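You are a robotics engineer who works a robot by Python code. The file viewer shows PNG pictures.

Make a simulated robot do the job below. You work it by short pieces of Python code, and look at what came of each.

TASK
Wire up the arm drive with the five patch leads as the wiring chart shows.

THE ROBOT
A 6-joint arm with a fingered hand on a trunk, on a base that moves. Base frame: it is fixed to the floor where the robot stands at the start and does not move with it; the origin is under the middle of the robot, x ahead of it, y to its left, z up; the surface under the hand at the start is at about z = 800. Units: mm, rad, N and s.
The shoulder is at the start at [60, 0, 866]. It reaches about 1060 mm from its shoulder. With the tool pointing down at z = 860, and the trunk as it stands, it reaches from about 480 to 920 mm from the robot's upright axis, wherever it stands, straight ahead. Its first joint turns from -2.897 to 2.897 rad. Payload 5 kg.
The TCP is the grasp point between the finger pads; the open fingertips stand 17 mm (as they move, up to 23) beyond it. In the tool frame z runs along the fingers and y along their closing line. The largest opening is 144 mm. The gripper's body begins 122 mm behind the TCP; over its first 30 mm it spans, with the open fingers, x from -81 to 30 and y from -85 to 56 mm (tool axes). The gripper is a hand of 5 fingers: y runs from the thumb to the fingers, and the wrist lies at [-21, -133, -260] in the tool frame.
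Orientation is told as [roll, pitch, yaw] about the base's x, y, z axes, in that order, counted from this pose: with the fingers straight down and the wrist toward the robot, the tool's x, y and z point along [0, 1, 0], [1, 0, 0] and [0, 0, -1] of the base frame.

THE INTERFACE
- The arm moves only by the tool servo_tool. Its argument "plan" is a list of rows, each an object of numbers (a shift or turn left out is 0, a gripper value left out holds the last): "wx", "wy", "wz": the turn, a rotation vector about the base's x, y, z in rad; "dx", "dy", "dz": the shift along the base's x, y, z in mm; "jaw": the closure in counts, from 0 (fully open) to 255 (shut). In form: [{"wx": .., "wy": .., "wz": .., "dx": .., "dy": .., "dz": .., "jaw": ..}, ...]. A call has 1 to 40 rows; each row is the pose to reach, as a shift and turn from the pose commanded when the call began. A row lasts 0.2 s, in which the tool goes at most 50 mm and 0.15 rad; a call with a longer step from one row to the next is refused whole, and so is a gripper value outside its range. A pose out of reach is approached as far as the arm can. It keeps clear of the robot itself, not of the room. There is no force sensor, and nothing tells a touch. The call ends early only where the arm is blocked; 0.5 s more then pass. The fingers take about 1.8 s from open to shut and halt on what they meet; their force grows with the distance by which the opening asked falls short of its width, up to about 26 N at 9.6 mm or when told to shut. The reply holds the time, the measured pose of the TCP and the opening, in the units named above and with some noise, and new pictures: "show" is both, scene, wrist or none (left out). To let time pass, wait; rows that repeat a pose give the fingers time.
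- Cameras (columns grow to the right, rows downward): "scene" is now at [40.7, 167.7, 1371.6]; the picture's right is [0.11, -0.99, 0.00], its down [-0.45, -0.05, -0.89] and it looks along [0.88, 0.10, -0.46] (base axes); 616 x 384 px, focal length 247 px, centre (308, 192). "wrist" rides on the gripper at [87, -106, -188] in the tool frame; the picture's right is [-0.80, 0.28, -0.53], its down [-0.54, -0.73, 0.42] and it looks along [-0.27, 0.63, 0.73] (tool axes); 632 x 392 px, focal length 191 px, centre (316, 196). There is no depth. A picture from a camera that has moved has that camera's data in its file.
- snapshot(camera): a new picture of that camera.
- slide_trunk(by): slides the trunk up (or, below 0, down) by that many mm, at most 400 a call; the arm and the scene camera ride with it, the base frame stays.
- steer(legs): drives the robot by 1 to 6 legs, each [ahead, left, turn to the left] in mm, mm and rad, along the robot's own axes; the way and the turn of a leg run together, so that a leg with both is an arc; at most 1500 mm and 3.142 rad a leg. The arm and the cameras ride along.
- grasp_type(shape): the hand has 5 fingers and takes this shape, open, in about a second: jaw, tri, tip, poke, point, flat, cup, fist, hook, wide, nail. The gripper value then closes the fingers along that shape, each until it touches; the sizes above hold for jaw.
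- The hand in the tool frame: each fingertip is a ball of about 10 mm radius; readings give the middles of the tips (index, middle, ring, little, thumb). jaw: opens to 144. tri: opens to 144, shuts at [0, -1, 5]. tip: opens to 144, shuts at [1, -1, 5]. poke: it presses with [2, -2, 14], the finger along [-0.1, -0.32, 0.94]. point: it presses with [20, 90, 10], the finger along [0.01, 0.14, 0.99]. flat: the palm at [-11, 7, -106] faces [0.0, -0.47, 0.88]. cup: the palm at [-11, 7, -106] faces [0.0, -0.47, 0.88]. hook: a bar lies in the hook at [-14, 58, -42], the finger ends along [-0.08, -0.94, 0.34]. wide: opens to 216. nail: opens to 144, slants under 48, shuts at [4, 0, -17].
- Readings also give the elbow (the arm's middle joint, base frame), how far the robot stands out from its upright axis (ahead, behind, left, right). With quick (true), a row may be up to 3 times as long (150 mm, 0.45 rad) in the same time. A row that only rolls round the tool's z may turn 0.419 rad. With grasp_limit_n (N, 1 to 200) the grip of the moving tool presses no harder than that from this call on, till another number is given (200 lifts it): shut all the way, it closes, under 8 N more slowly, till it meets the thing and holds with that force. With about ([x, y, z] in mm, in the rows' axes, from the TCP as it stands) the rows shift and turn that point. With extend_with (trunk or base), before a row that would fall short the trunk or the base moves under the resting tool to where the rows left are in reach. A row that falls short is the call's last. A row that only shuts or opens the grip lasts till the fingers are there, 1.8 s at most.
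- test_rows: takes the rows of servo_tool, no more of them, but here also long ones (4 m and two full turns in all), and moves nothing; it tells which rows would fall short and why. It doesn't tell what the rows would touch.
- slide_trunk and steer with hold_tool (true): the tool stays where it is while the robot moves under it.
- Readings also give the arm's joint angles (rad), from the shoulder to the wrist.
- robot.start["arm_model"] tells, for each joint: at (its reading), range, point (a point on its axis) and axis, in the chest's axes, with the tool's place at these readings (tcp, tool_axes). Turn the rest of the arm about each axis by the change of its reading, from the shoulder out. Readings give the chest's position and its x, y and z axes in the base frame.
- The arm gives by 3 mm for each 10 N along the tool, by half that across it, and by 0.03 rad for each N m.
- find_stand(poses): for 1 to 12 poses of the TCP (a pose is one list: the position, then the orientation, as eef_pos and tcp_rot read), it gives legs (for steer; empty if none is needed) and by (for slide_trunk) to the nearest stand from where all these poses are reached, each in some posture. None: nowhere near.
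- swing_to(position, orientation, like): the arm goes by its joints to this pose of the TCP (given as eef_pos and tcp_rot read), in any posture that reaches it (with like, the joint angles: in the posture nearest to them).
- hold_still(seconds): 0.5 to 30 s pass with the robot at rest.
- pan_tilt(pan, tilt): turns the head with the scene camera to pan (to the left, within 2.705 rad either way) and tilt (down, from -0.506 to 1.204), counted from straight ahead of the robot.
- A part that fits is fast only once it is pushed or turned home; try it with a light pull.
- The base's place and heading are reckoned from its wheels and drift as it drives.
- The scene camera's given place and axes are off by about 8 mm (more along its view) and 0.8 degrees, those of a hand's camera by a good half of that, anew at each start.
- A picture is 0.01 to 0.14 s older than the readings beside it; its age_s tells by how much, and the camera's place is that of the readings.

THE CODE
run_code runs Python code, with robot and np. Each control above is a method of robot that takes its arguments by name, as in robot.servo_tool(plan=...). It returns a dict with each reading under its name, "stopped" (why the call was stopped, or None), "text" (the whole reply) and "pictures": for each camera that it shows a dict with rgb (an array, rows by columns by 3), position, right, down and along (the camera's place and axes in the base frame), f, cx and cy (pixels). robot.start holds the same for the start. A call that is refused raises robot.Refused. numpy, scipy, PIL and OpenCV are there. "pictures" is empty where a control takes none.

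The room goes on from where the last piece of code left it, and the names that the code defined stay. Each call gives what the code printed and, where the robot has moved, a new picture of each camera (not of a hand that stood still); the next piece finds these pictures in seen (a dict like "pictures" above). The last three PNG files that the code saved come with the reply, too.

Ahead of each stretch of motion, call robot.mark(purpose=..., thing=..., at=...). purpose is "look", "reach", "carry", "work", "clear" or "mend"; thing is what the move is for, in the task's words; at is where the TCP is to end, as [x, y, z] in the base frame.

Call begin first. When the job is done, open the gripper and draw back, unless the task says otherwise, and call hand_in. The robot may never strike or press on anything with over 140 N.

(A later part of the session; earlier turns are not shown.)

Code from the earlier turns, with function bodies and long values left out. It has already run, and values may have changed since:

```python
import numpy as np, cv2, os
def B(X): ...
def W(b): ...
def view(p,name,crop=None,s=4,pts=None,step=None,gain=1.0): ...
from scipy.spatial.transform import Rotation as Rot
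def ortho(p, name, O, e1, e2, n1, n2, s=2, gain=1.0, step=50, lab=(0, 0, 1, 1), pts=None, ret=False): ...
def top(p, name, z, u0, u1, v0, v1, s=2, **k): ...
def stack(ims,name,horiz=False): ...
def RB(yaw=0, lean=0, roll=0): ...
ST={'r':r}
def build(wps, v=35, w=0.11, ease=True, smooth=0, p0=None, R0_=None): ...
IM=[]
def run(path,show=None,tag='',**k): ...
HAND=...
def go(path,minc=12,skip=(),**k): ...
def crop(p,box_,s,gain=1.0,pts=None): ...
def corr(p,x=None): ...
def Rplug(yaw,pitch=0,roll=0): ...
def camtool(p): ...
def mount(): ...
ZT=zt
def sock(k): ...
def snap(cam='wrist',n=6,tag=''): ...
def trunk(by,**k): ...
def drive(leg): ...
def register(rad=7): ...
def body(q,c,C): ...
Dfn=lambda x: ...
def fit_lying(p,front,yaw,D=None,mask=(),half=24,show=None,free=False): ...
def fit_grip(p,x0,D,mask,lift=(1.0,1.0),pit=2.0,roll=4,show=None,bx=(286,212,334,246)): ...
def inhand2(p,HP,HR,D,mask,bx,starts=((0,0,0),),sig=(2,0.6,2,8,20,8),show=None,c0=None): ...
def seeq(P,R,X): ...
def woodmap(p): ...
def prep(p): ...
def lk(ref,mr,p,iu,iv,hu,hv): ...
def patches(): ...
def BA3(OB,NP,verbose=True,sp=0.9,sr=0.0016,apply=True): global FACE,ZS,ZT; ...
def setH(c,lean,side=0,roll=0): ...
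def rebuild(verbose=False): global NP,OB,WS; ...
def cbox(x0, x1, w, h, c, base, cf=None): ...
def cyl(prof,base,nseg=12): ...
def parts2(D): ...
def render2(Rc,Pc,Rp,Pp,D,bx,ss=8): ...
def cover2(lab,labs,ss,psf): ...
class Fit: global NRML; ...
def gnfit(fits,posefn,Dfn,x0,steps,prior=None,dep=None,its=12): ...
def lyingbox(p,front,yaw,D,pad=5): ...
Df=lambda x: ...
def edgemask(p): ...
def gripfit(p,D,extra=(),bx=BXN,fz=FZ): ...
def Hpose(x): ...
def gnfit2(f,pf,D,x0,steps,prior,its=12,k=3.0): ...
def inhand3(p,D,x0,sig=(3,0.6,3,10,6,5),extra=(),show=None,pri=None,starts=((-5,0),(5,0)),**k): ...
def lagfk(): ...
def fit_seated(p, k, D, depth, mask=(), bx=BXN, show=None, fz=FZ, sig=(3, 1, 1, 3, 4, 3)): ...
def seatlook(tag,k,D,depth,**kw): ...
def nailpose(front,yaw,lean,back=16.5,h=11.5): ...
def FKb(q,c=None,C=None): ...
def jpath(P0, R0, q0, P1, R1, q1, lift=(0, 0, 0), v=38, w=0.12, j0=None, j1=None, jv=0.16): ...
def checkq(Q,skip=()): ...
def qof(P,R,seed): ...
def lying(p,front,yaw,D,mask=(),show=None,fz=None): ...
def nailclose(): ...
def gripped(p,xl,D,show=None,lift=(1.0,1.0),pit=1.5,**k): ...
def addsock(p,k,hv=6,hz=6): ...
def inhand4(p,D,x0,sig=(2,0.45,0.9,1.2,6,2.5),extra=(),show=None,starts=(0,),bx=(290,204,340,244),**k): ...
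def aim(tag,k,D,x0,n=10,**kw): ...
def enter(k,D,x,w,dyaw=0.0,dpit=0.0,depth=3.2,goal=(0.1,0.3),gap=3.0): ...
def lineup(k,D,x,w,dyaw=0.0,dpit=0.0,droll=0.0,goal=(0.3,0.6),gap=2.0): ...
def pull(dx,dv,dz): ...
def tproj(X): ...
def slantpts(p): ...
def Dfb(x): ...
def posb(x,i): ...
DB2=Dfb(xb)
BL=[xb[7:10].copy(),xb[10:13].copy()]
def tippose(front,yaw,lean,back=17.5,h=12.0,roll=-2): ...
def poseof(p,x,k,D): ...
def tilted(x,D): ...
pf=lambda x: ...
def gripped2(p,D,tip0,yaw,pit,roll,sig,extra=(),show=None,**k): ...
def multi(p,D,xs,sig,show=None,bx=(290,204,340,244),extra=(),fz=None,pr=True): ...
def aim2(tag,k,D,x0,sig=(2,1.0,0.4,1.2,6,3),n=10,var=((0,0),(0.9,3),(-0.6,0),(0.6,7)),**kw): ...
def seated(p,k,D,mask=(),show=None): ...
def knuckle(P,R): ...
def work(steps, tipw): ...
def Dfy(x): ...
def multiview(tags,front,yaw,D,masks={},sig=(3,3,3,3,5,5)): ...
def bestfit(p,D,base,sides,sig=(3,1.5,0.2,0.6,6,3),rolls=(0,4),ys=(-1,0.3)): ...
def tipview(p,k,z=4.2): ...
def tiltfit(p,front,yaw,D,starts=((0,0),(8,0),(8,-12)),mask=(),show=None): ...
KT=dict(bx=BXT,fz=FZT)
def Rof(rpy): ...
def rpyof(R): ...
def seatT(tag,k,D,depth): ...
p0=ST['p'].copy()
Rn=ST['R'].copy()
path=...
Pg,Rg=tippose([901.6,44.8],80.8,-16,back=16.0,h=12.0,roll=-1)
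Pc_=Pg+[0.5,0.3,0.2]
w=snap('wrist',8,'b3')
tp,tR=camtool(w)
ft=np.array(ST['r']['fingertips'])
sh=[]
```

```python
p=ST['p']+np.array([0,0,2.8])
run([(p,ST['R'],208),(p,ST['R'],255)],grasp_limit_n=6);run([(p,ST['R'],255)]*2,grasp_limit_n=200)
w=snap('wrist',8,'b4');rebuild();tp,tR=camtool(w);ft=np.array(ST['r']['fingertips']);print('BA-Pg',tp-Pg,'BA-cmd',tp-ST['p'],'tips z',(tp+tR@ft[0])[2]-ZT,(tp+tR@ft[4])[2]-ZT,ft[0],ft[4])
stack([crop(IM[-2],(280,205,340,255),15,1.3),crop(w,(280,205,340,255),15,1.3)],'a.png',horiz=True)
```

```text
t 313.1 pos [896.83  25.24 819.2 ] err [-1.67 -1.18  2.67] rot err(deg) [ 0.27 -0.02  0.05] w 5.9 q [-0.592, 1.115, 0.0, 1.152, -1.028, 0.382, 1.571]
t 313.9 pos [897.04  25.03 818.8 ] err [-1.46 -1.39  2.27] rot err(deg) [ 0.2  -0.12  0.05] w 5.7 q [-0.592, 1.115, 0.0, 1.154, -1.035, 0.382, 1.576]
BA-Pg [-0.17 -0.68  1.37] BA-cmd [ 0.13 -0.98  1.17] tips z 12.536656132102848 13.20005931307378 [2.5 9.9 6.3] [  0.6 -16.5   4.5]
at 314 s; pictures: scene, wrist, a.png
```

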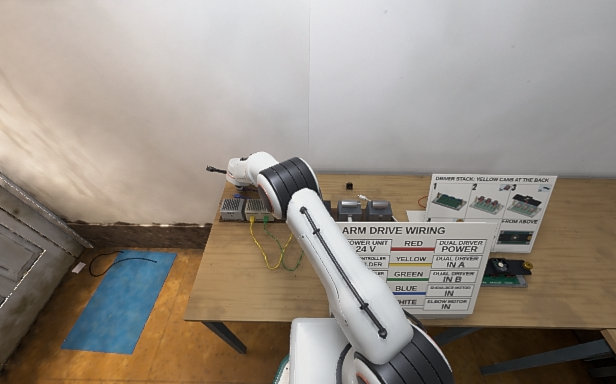

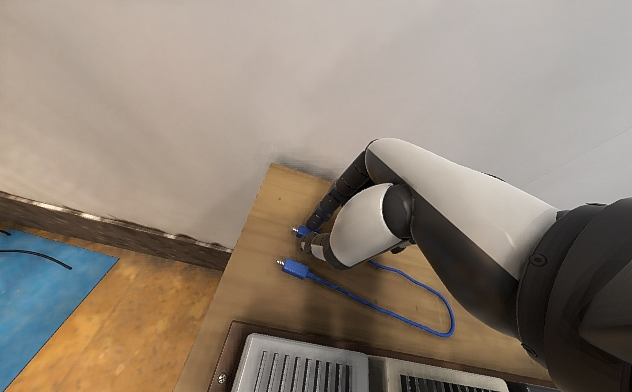

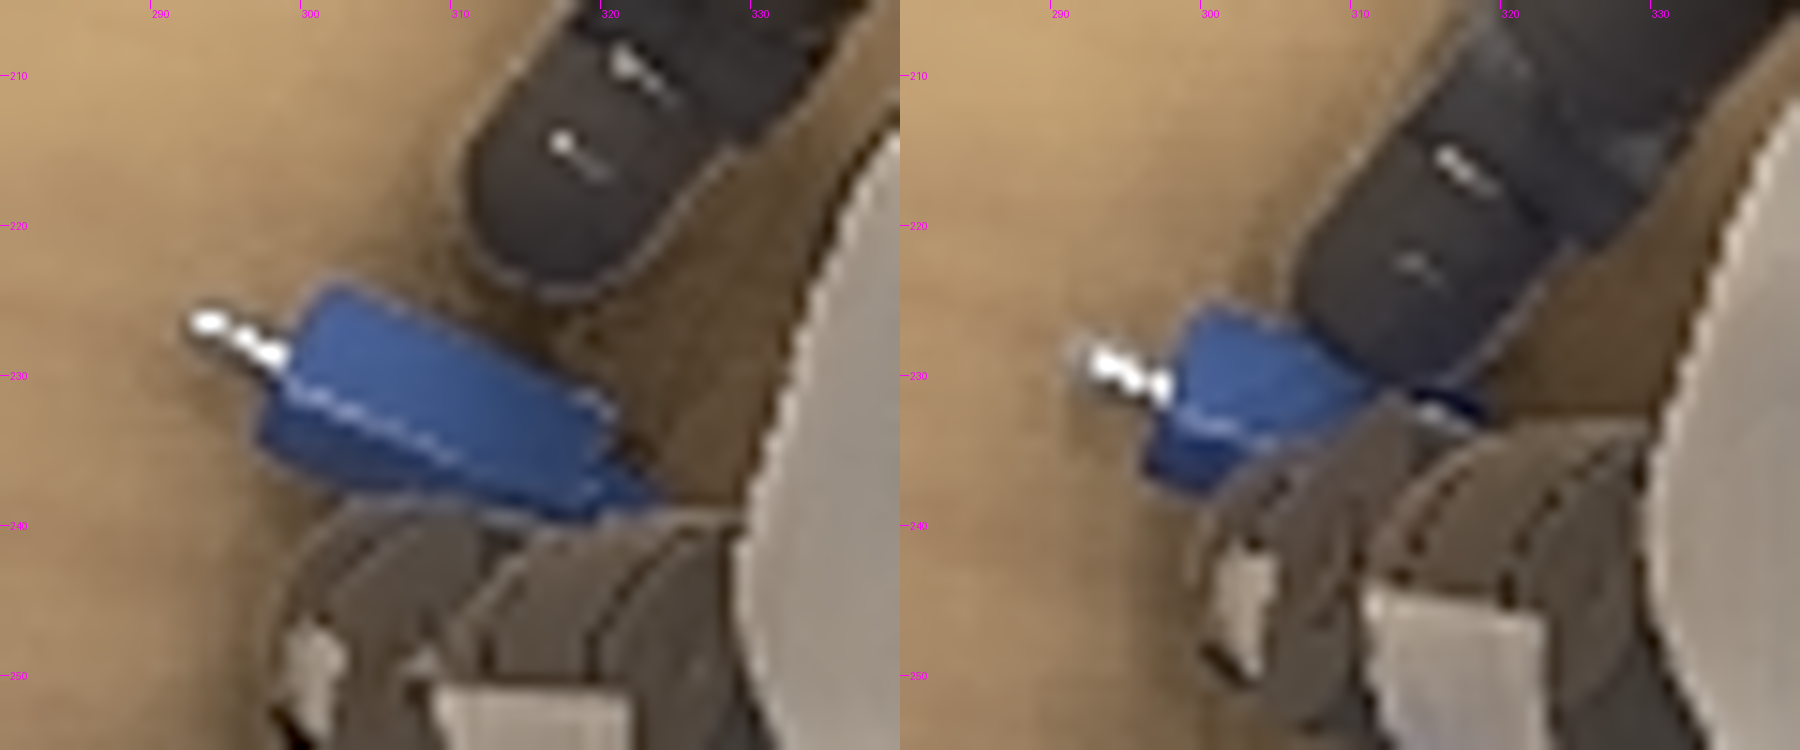

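```python
robot.mark(purpose='carry',thing='blue lead plug to DUAL DRIVER OUT A',at=W(sock('OUTA')+[-30,0,10]).tolist())
p=ST['p'].copy();run([(p+[0,0,d],ST['R'],255) for d in (3,8,14)])
w=snap('wrist',8,'b5');rebuild();tp,tR=camtool(w);ft=np.array(ST['r']['fingertips']);print('BA-Pg',tp-Pg,'BA-cmd',tp-ST['p'],'tips z',(tp+tR@ft[0])[2]-ZT,(tp+tR@ft[4])[2]-ZT,ft[0],ft[4])
stack([crop(IM[-2],(280,205,340,255),15,1.3),crop(w,(280,205,340,255),15,1.3)],'a.png',horiz=True)
```

```text
t 315.6 pos [897.96  26.51 830.2 ] err [-0.54  0.09 -0.33] rot err(deg) [ 0.2  -0.12 -0.01] w 5.8 q [-0.593, 1.091, 0.0, 1.166, -1.012, 0.391, 1.548]
BA-Pg [-0.64  0.14 12.91] BA-cmd [-0.34 -0.16 -1.29] tips z 24.165584018943605 24.417246240765508 [ 2.6 10.   6.2] [  0.1 -18.5   4.6]
at 316 s; pictures: scene, wrist, a.png
```

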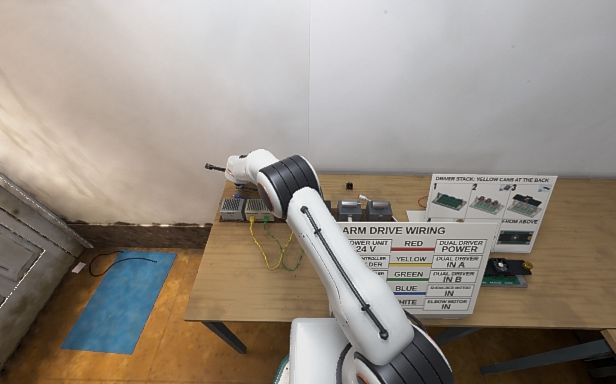

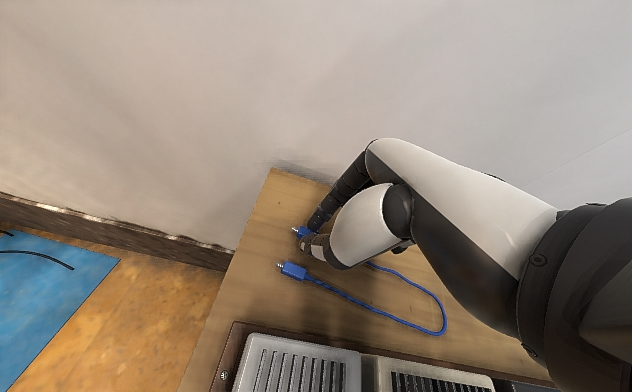

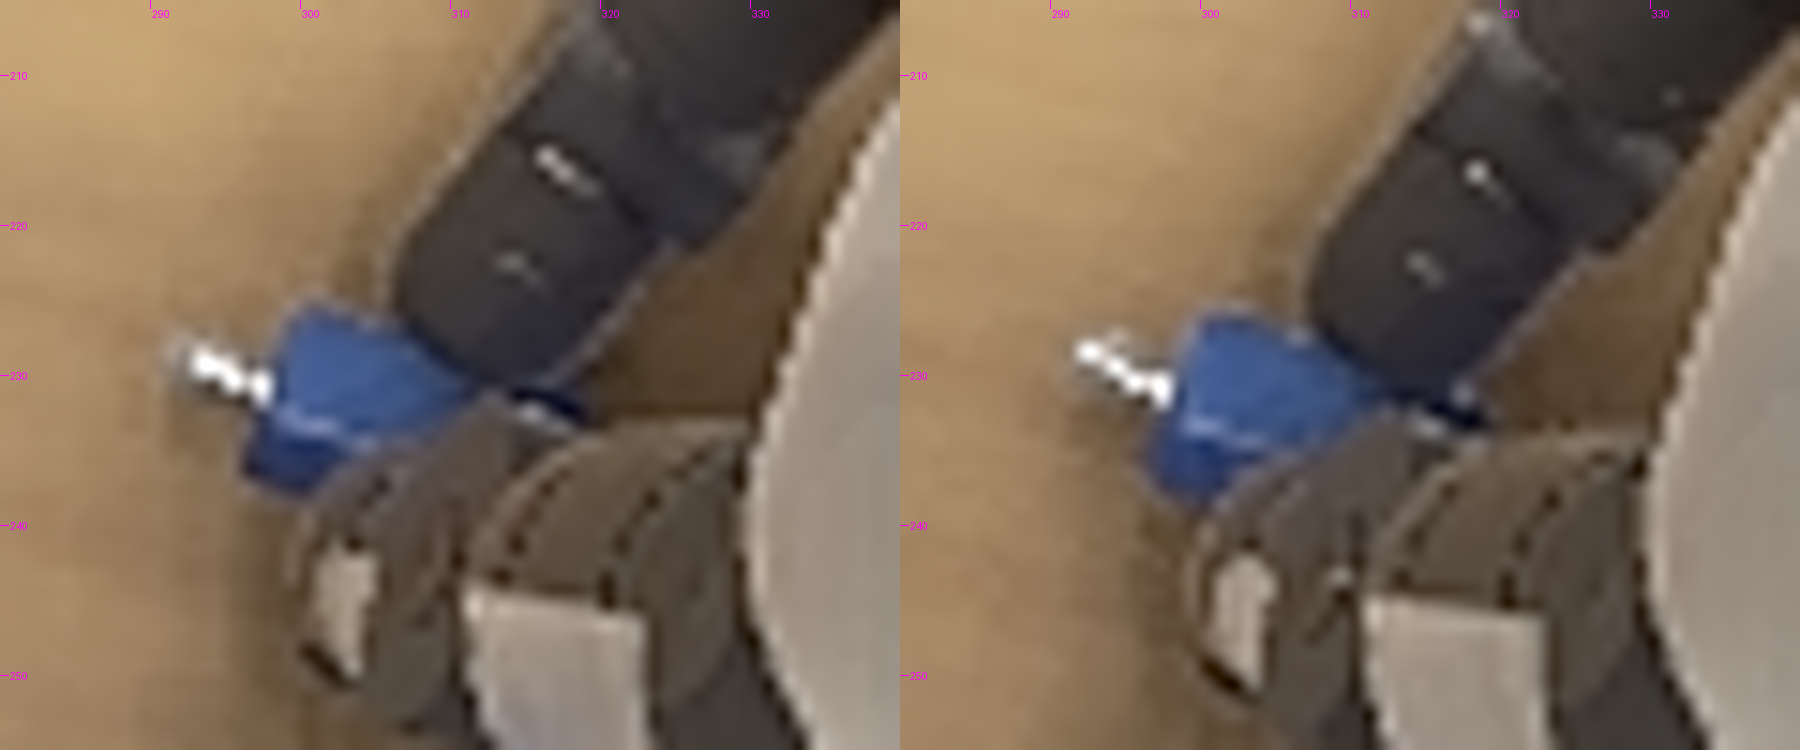

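```python
lift=build([(ST['p']+[0,-12,55],Rg,255,16),(np.array([912,-70,1080.]),RB(72,-16,0),255,30),(np.array([925,-165,1200.]),RB(62,-16,0),255,26),(np.array([927,-185,1258.]),RB(58,-16,0),255,14)],smooth=1)
go(lift)
w=snap('wrist',8,'b6');s_=snap('scene',4,'b6s');rebuild();ft=np.array(ST['r']['fingertips']);print(ft[0],ft[4])
stack([crop(IM[-3],(280,205,340,255),15,1.3),crop(w,(280,205,340,255),15,1.3)],'a.png',horiz=True)
view(s_,'b.png',(170,0,400,260),5)
```

```text
rows 23 maxdq 0.05 qend [-0.38  0.52  0.    1.04 -0.76  1.19  0.83] bad [] {'wall': (31, 'hand', 17), 'dev': (51, 'hand', 0)}
t 320.7 pos [ 926.44 -184.68 1258.4 ] err [-0.56  0.32  0.4 ] rot err(deg) [ 0.41 -0.19  0.16] w 0.0 q [-0.375, 0.51, 0.0, 1.059, -0.75, 1.176, 0.838]
[2.9 6.  6.3] [ 0.3 -7.7  4.1]
at 321 s; pictures: scene, wrist, a.png, b.png
```

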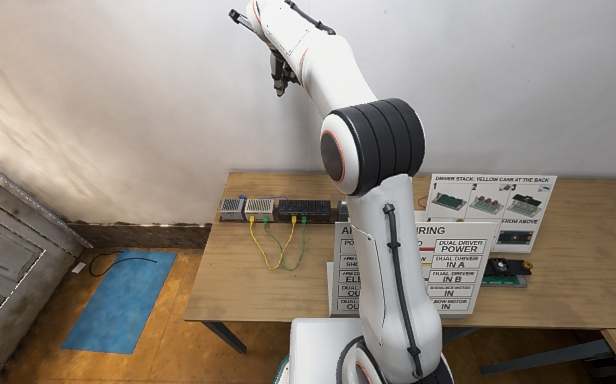

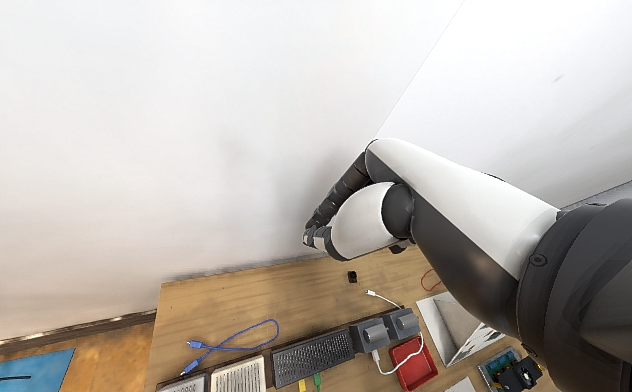

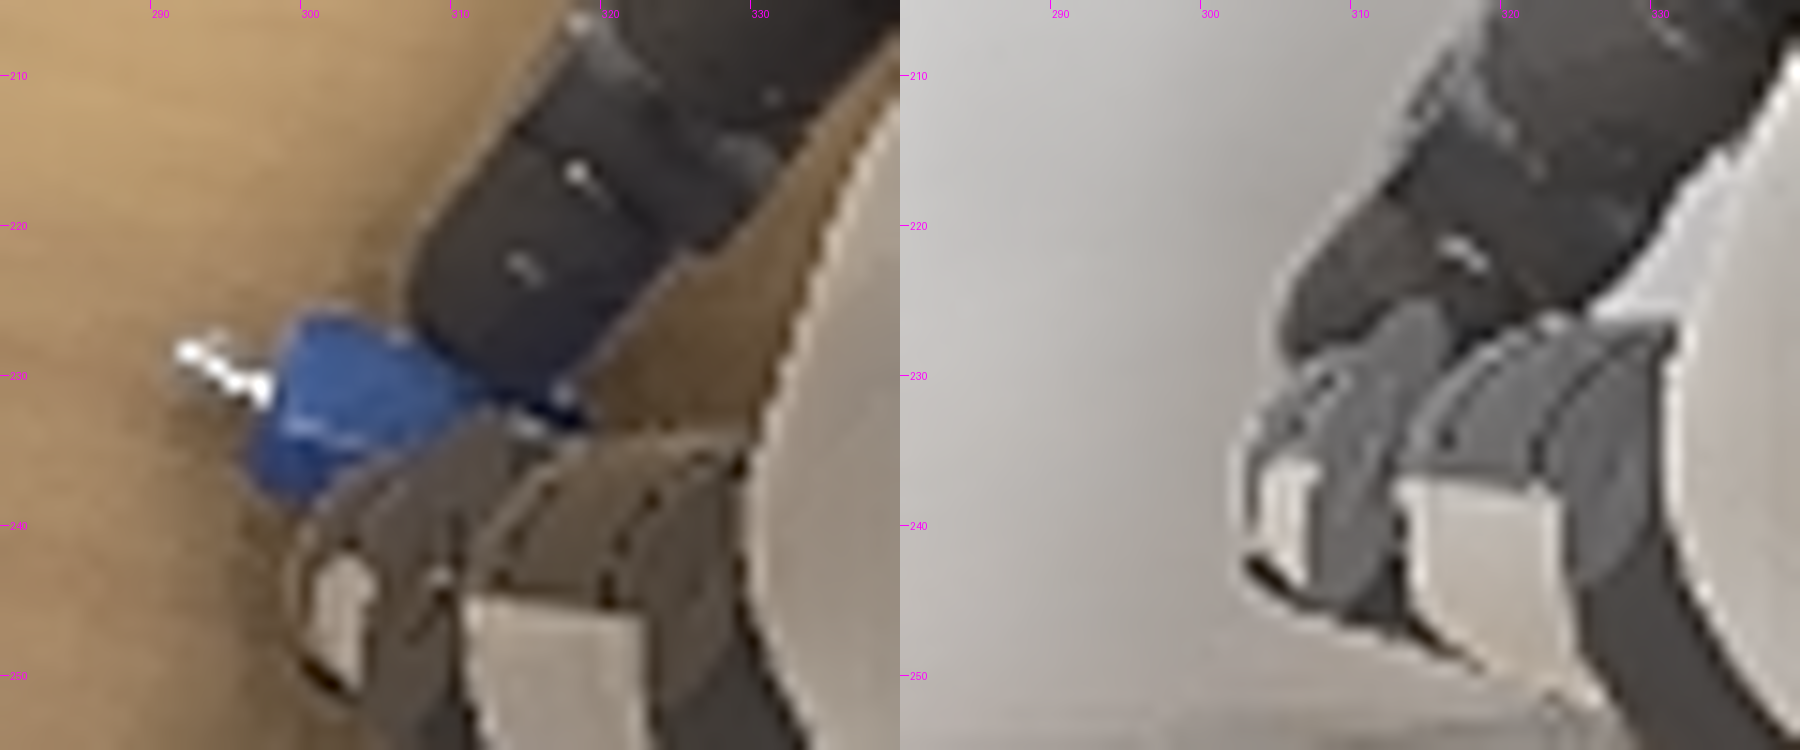

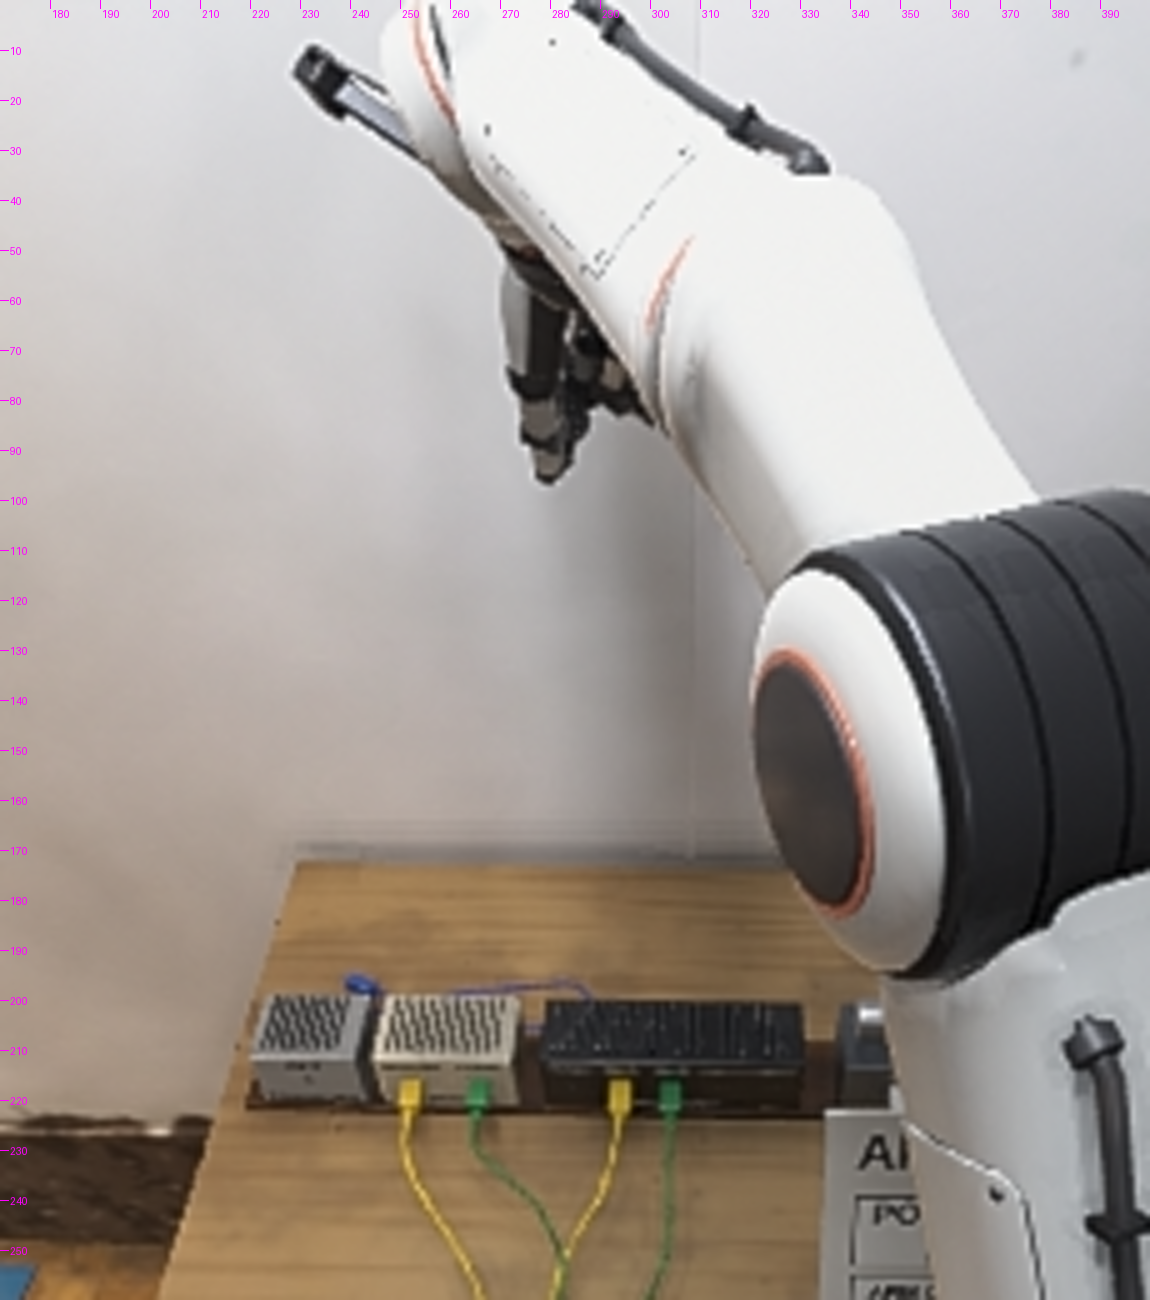

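```python
top(w,'b.png',ZT+5,760,1020,120,-260,s=4)
view(w,'a.png',(160,290,300,392),12)
print(camtool(w)[0]-ST['p'])
top(w,'c.png',ZT+5,540,1020,-380,-900,s=3)
```

```text
[-0.27  0.85  0.33]
at 321 s; pictures: b.png, a.png, c.png
```

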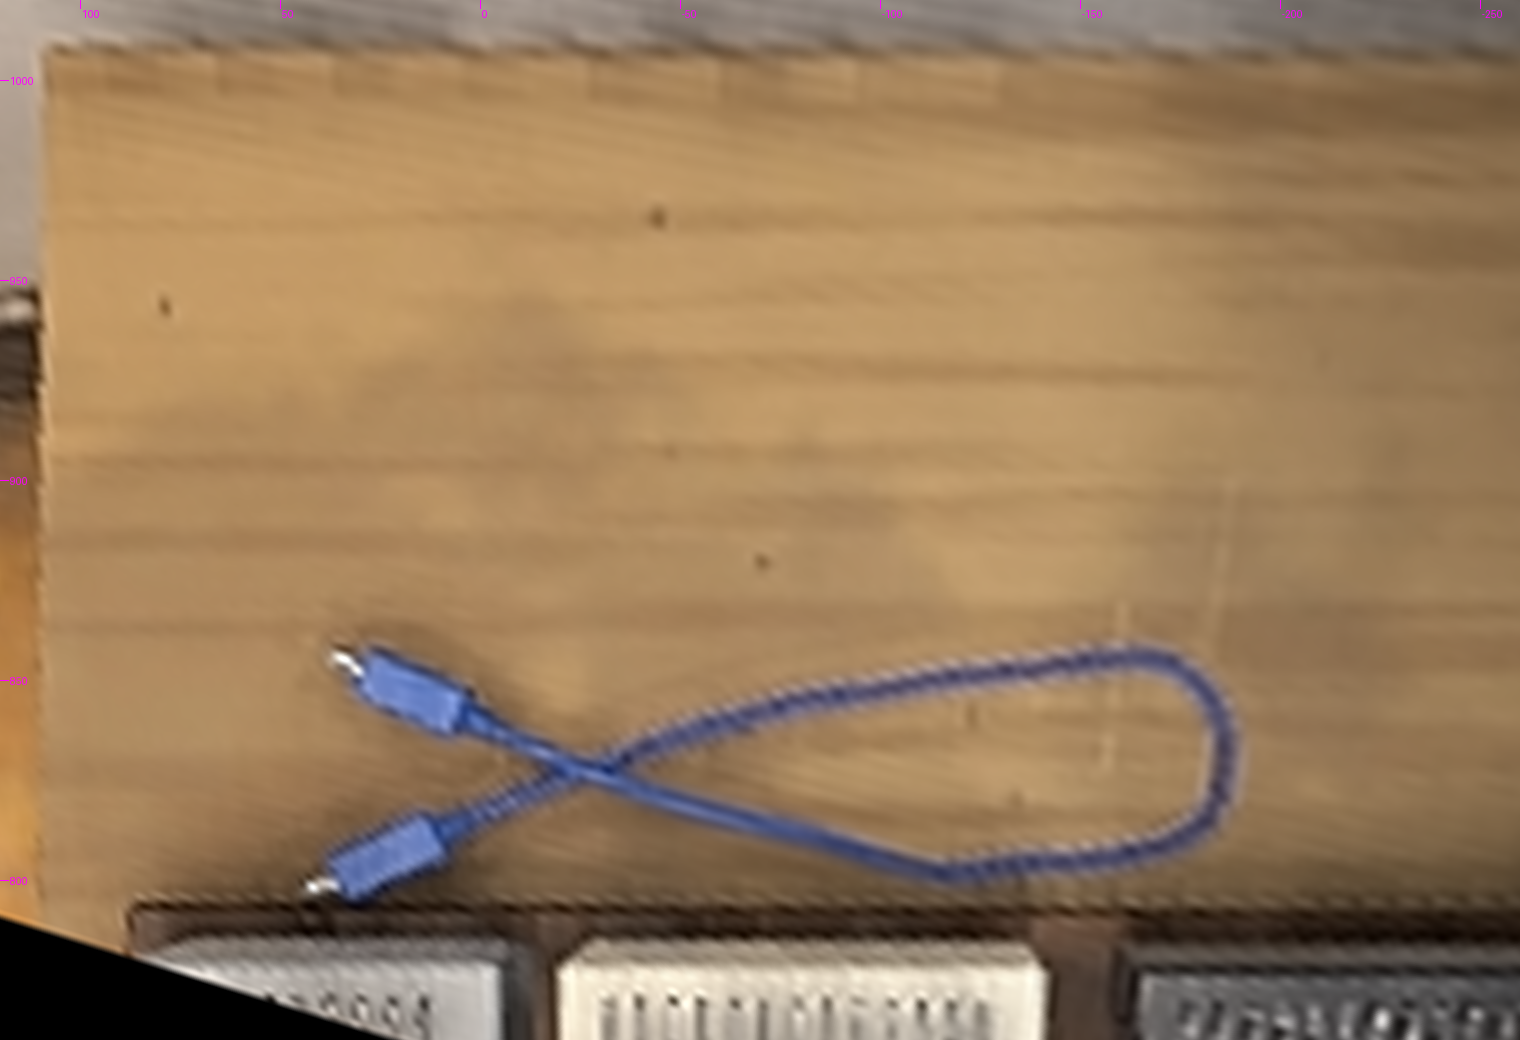

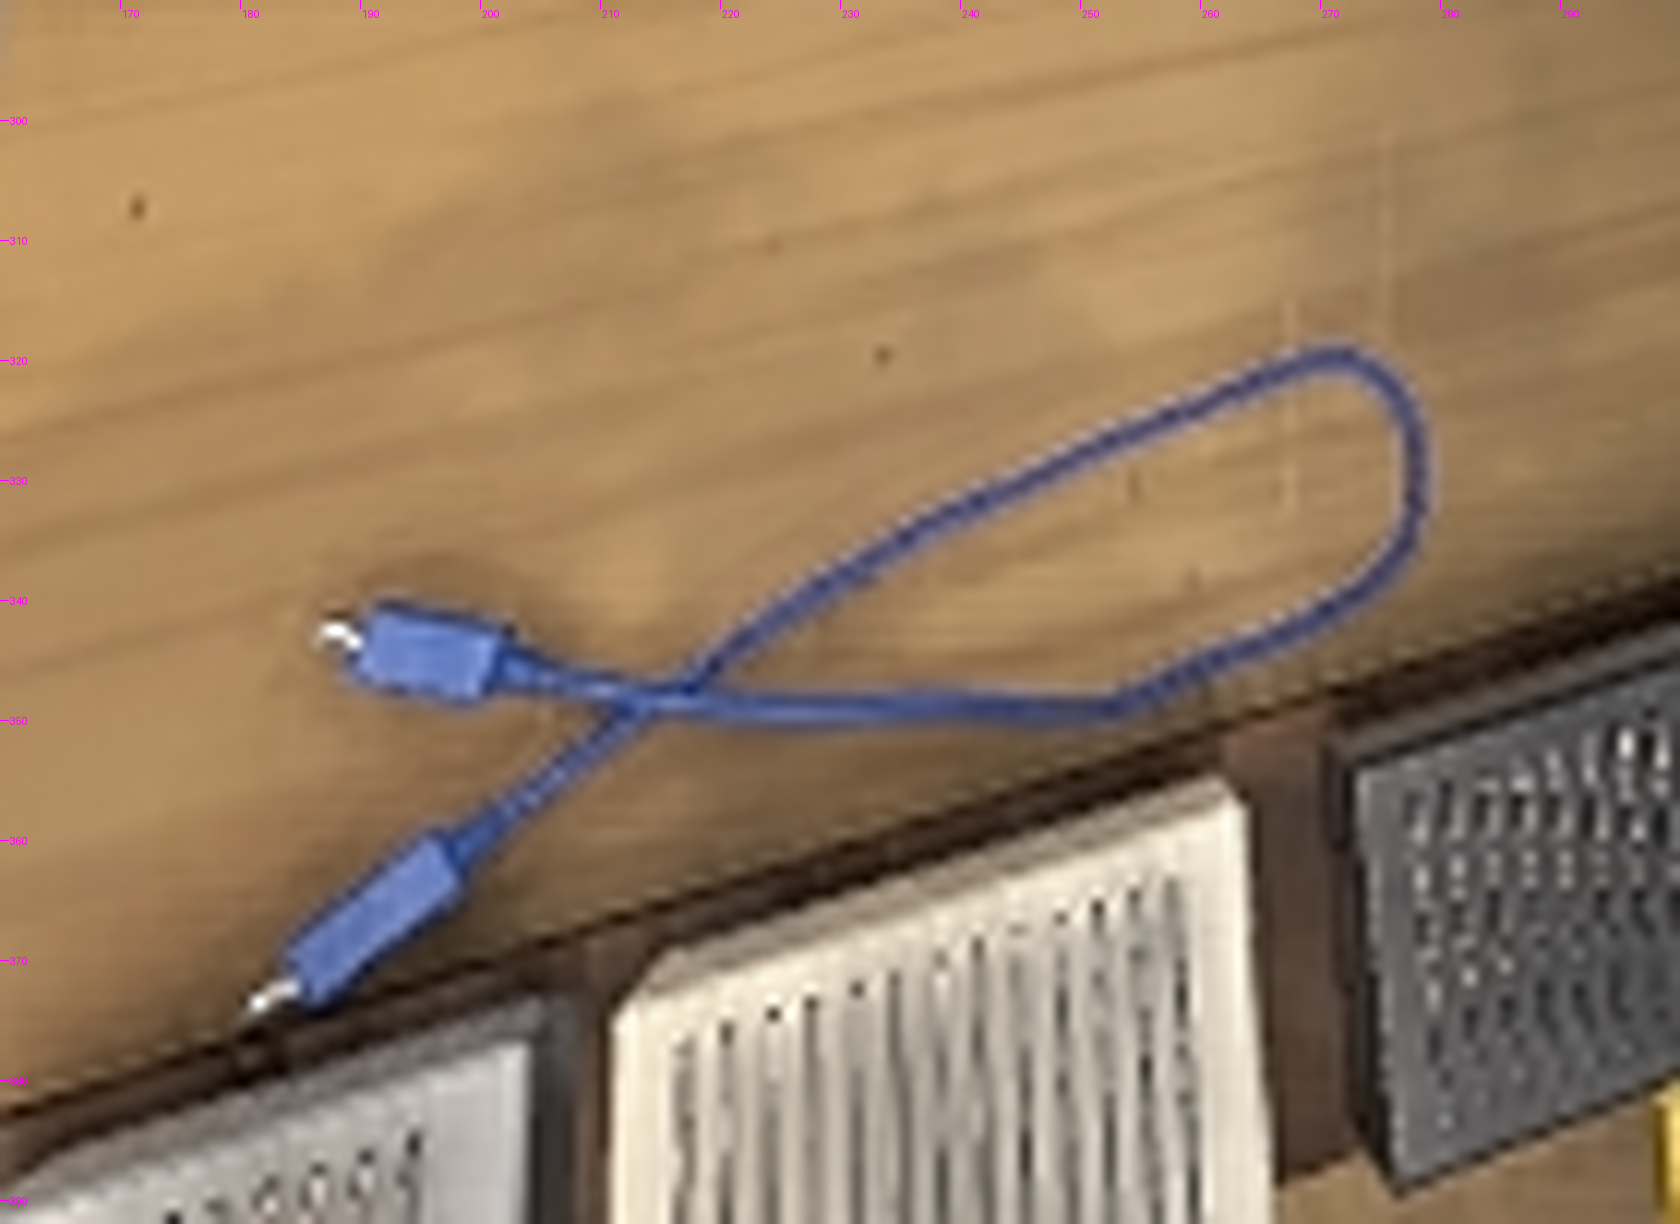

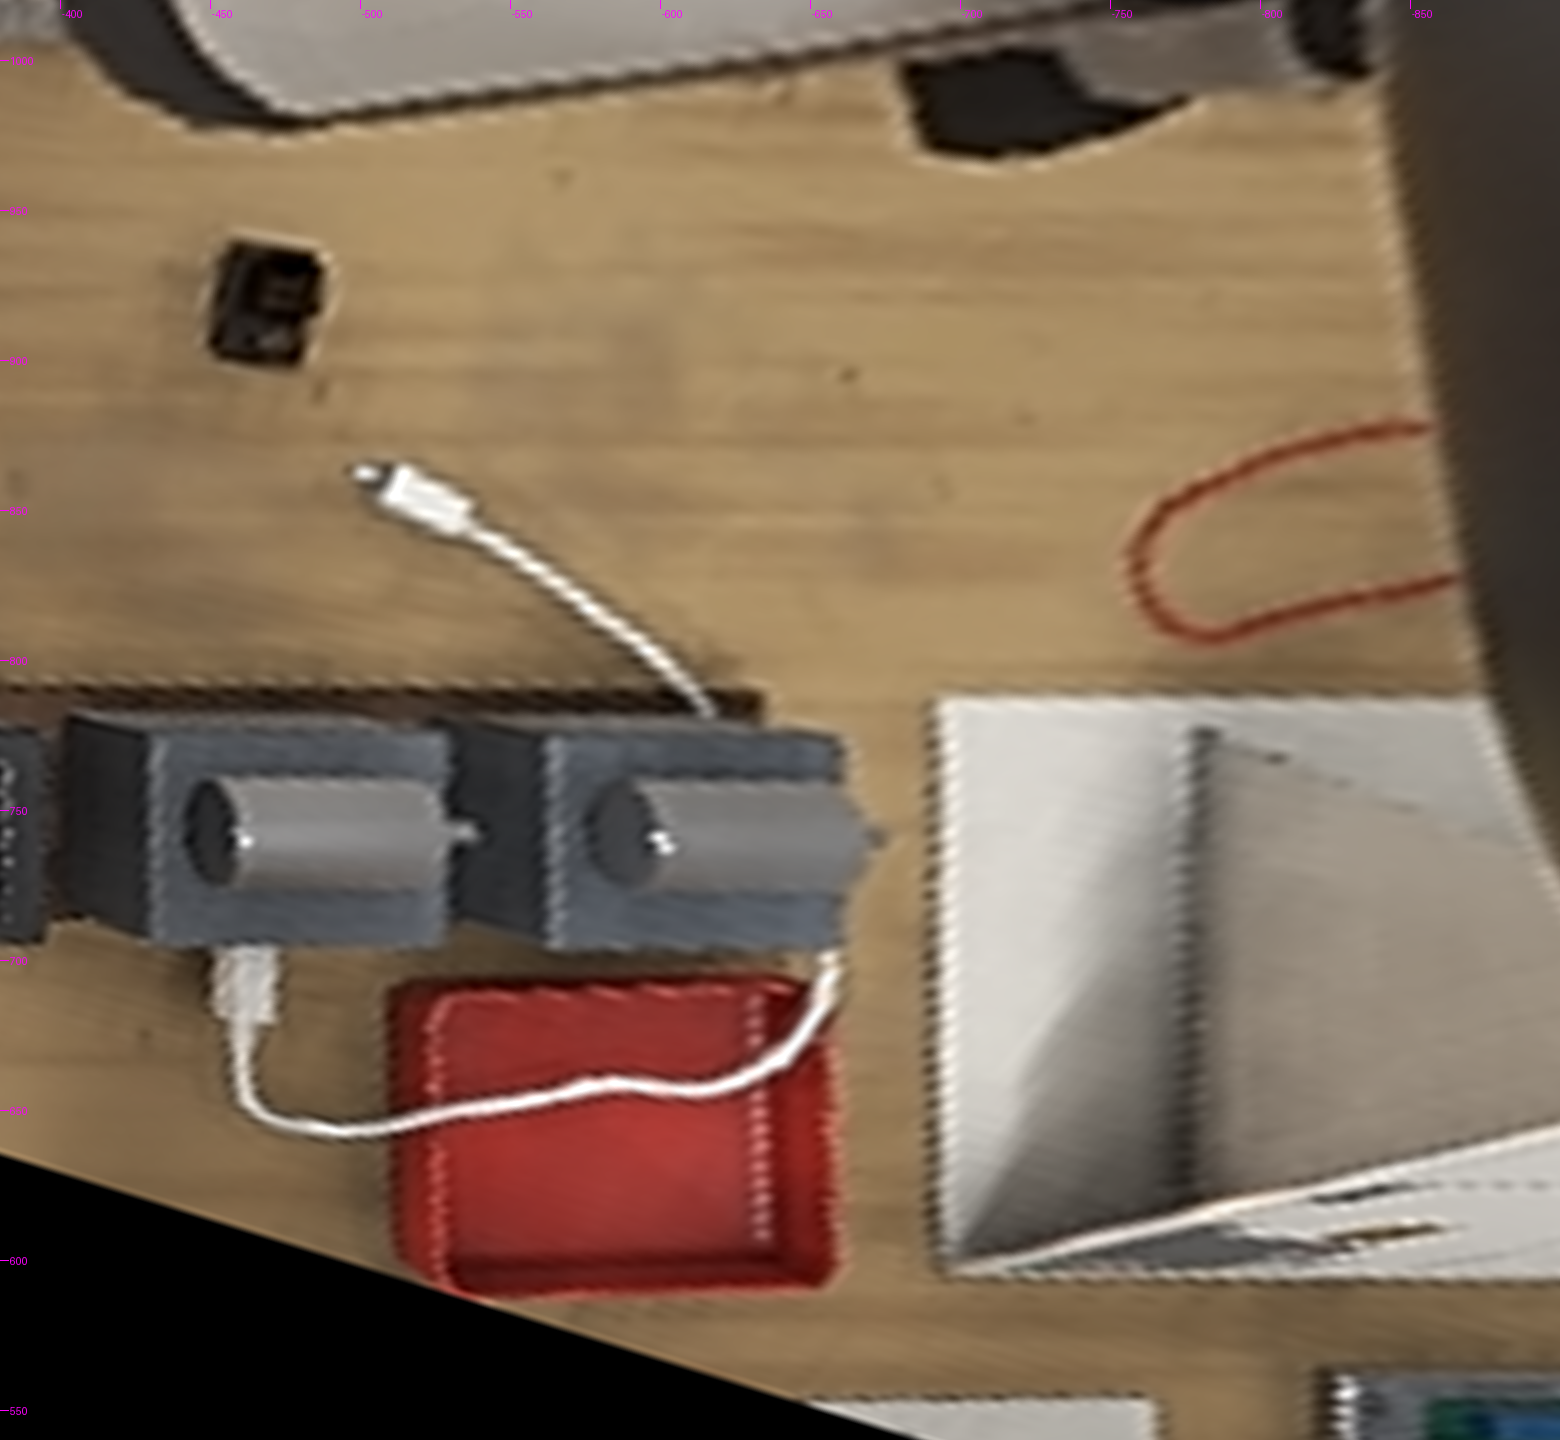

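```python
for i,p in enumerate(IM):
    if p['cam']=='scene' and i>44: print(i,p['tag'],np.round(p['cmd'][0]),np.round(Rot.from_matrix(p['cmd'][1]@np.diag([1,-1,-1.])).as_euler('ZXY',degrees=True)),p['r']['fingertips'][4])
```

```text
45  [ 923. -599.  866.] [ 10.   0. -22.] [-0.2, -26.0, 3.9]
48 chk [ 898. -803.  853.] [-48.   0. -37.] [-0.1, -30.1, 4.3]
60 y12 [ 827. -380. 1190.] [-28.   0. -38.] [5.2, -17.5, -18.6]
62 y13 [ 817. -370. 1260.] [-22.   0. -18.] [3.1, -18.0, -18.4]
63 y14 [ 534.  -39. 1255.] [-14.   8. -24.] [2.9, -17.8, -18.4]
65 y14 [ 534.  -39. 1255.] [-14.   8. -24.] [2.9, -17.8, -18.4]
67 y15 [ 628. -189.  865.] [  3. -14. -28.] [4.9, -17.2, -18.6]
83 y2 [ 704. -222.  827.] [ -0.  -1. -25.] [3.1, -16.0, -19.0]
98 y3 [702. -56. 825.] [ -0.  -1. -18.] [3.0, -15.7, -18.9]
99  [702. -56. 825.] [ -0.  -1. -18.] [3.0, -15.7, -18.9]
114  [ 565. -164.  842.] [ 84.   0. -16.] [0.5, -83.8, 3.4]
159 b6s [ 927. -185. 1258.] [ 58.   0. -16.] [0.3, -7.7, 4.1]
at 321 s; pictures: none, as the robot has not moved
```

```python
print(HAND)
ims=[]
for i in (60,62,63,83):
    p=IM[i];P_,R_=p['cmd'];cam=R_.T@(B(corr(p)['position'])-P_);print(i,'camera in tool',cam)
    ims.append(ortho(p,None,P_+R_@np.array([0,-150,-230]),R_[:,1],R_[:,2],240,260,s=2,gain=1.3,step=20,lab=(-150,-230,1,1),pts=[(f[1],f[2]) for f in p['r']['fingertips']]))
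stack(ims,'a.png',horiz=True)
p=IM[69];print(p['tag']);view(p,'b.png',(250,120,600,360),5)
```

```text
[([90, -118, -196], 22), ([50, -100, -188], 20), ([-21, -10, -120], 42), ([-50, 15, -95], 32), ([0, 15, -100], 32), ([-58, 25, -58], 14), ([-38, 28, -43], 13), ([-14, 28, -37], 13), ([10, 55, -70], 16), ([6, 45, -30], 12), ([5, -45, -85], 27), ([0, -45, -45], 15), ([0, -35, -20], 12)]
60 camera in tool [-228.31  229.65 -765.04]
62 camera in tool [-504.71  165.96 -576.48]
63 camera in tool [-114.38  264.58 -530.69]
83 camera in tool [-151.76   73.97 -983.75]
yellowA_in1
at 321 s; pictures: a.png, b.png
```

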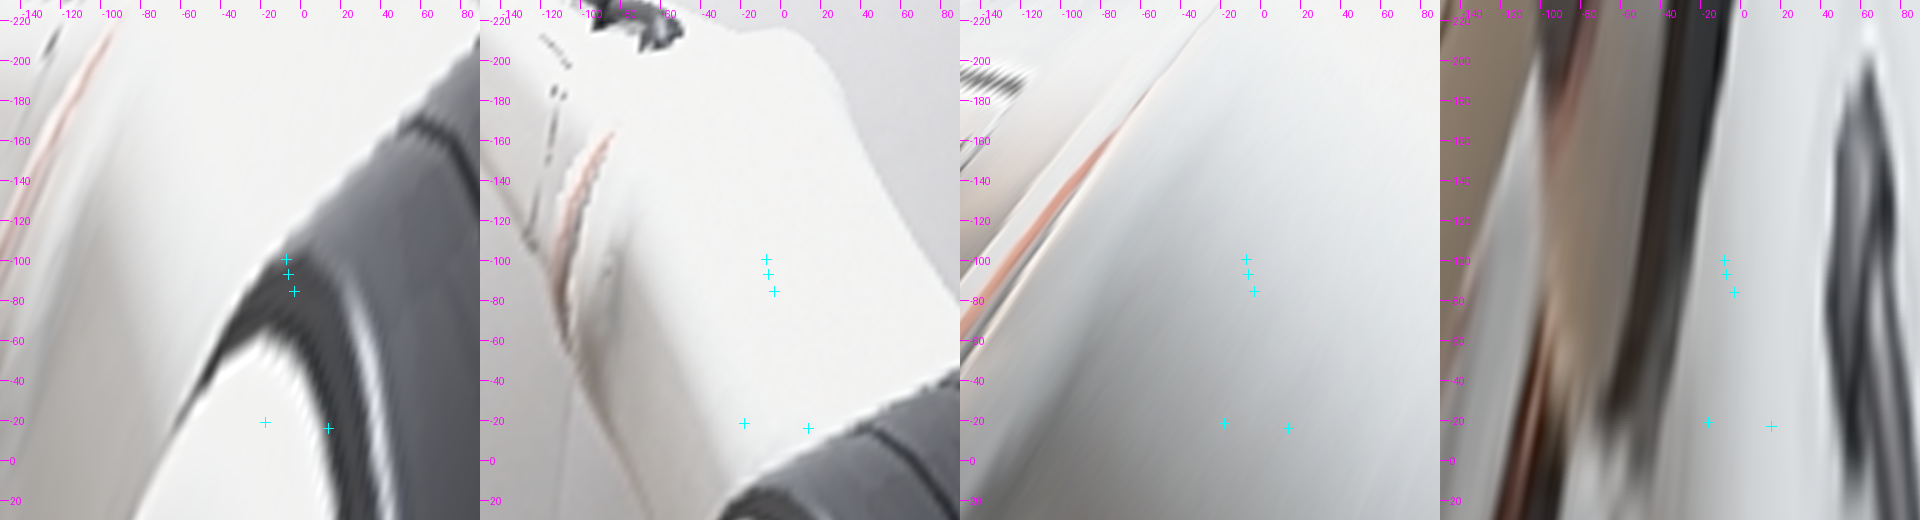

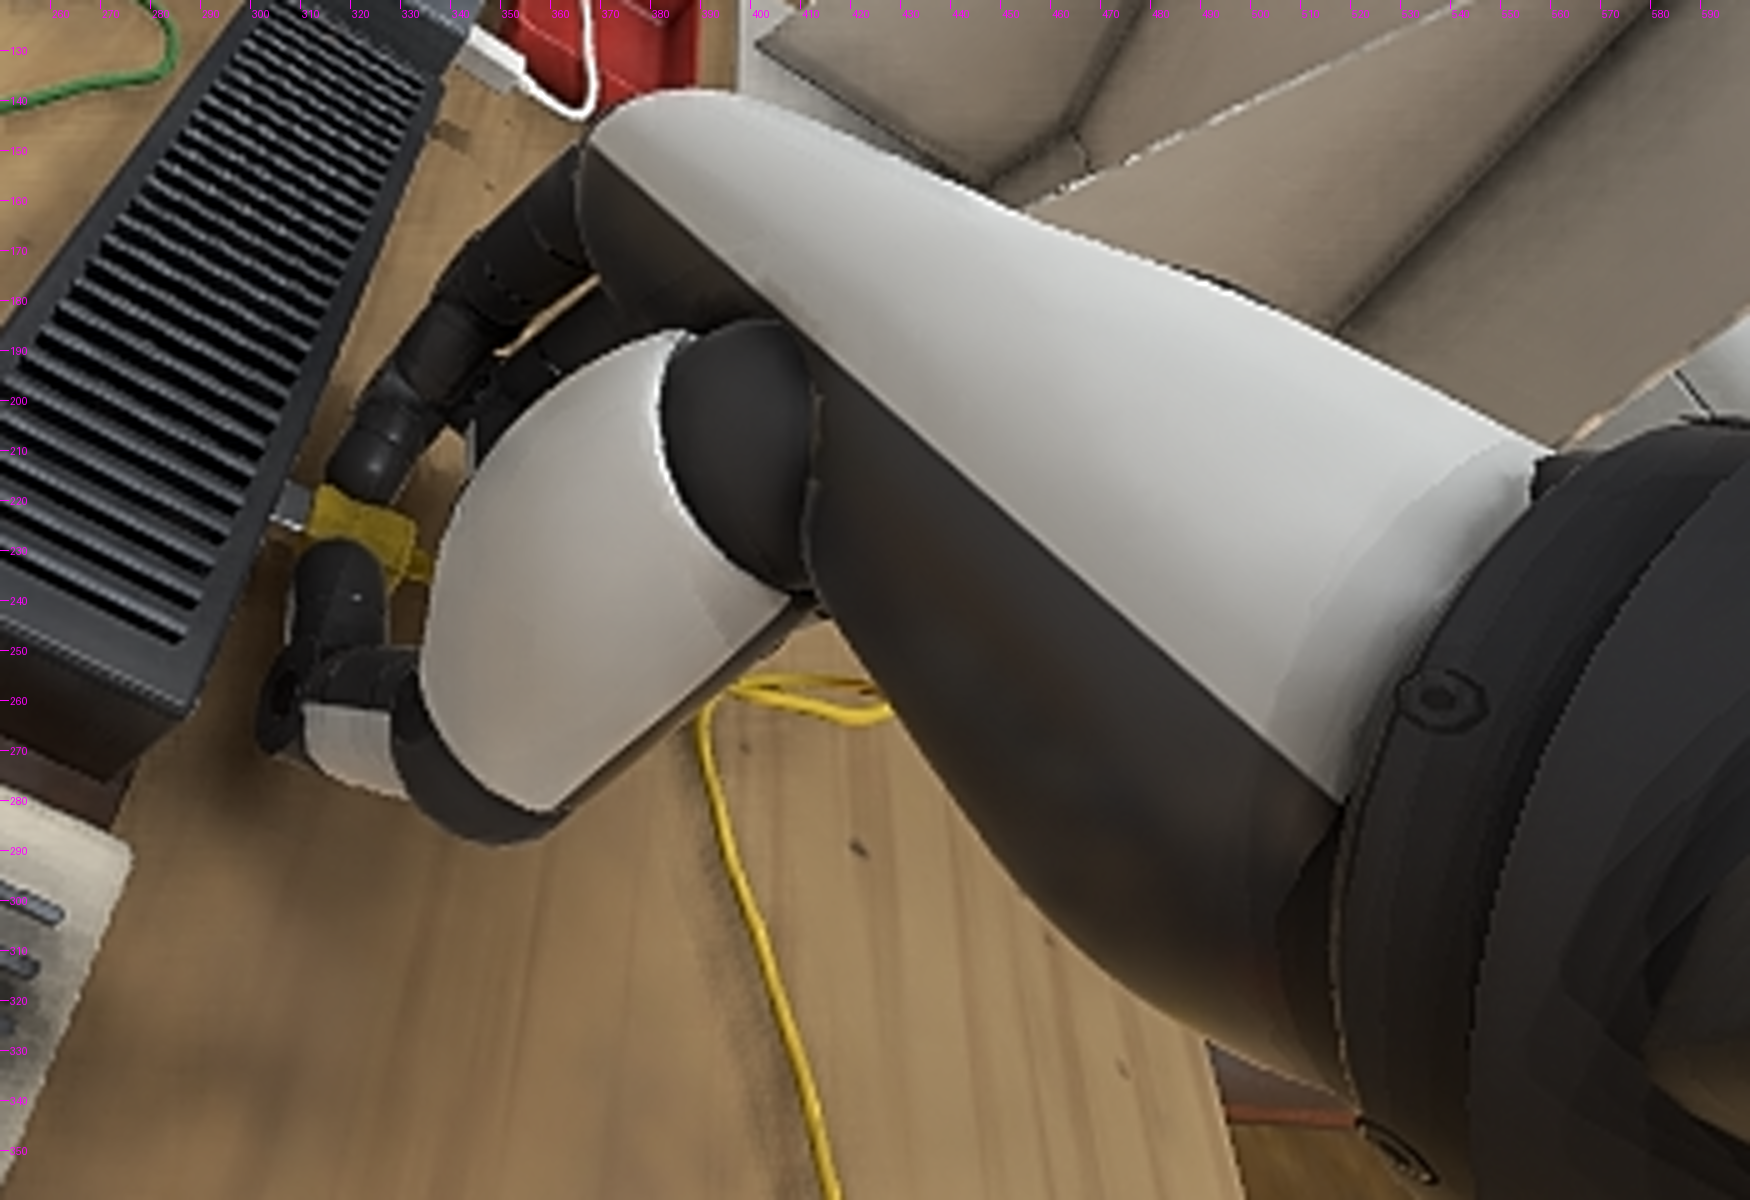

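```python
Rc,Pc=mount();p=IM[69];q=corr(p)
def tray_(px,py):
    d=Rc@np.array([(px-q['cx'])/q['f'],(py-q['cy'])/q['f'],1]);return d/np.linalg.norm(d)
print(Pc,Rc)
for nm,px,py,rpx in [('tip',317,236,9),('IP',313,260,12),('prox',322,266,13),('MCP',350,268,20),('then',372,228,36),('CMC',405,212,26)]:
    d=tray_(px,py)
    print(nm,[(x0,np.round(Pc+d*(x0-Pc[0])/d[0])[1:].tolist(),round(rpx/q['f']*(x0-Pc[0])/d[0]*(d@Rc[:,2]),1)) for x0 in (-5,0,5,10)])
sh=[];PA=tiltfit(w,[852,29],66,DB2,starts=((0,0),(5,10)),show=sh);PB=tiltfit(w,[801,35],115,DB2,starts=((0,0),(0,20)),show=sh);print(PA,PB)
WA=lying(w,[858,-510],62,DB2,show=sh);stack(sh,'a.png')
```

```text
[  87.95 -118.76 -195.65] [[-0.79 -0.55 -0.27]
 [ 0.29 -0.72  0.63]
 [-0.54  0.42  0.73]]
tip [(-5, [-4.0, 1.0], np.float64(11.3)), (0, [-10.0, -9.0], np.float64(10.7)), (5, [-16.0, -20.0], np.float64(10.1)), (10, [-22.0, -31.0], np.float64(9.5))]
IP [(-5, [-38.0, -9.0], np.float64(13.3)), (0, [-42.0, -19.0], np.float64(12.6)), (5, [-47.0, -29.0], np.float64(11.9)), (10, [-51.0, -39.0], np.float64(11.2))]
prox [(-5, [-49.0, -32.0], np.float64(12.8)), (0, [-52.0, -40.0], np.float64(12.1)), (5, [-56.0, -49.0], np.float64(11.5)), (10, [-60.0, -58.0], np.float64(10.8))]
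MCP [(-5, [-57.0, -75.0], np.float64(15.8)), (0, [-61.0, -82.0], np.float64(15.0)), (5, [-64.0, -88.0], np.float64(14.1)), (10, [-67.0, -95.0], np.float64(13.3))]
then [(-5, [-26.0, -94.0], np.float64(29.6)), (0, [-31.0, -100.0], np.float64(28.0)), (5, [-36.0, -105.0], np.float64(26.4)), (10, [-41.0, -111.0], np.float64(24.8))]
CMC [(-5, [-23.0, -125.0], np.float64(18.5)), (0, [-28.0, -129.0], np.float64(17.5)), (5, [-34.0, -133.0], np.float64(16.5)), (10, [-39.0, -137.0], np.float64(15.5))]
[852.09  28.62  66.4    6.08  -5.79] z 5.1 rob 0.929
[851.89  28.3   66.46   7.81  -5.12] z 5.0 rob 0.909
[800.15  34.04 114.61   5.2    3.42] z 4.9 rob 1.173
[799.27  34.39 114.37  -4.    12.09] z 7.7 rob 1.253
[851.89  28.3  805.09  66.46   7.81  -5.12] [800.15  34.04 804.97 114.61   5.2    3.42]
lying [ 858.56 -507.73   62.77] rob 0.92
at 321 s; pictures: a.png
```

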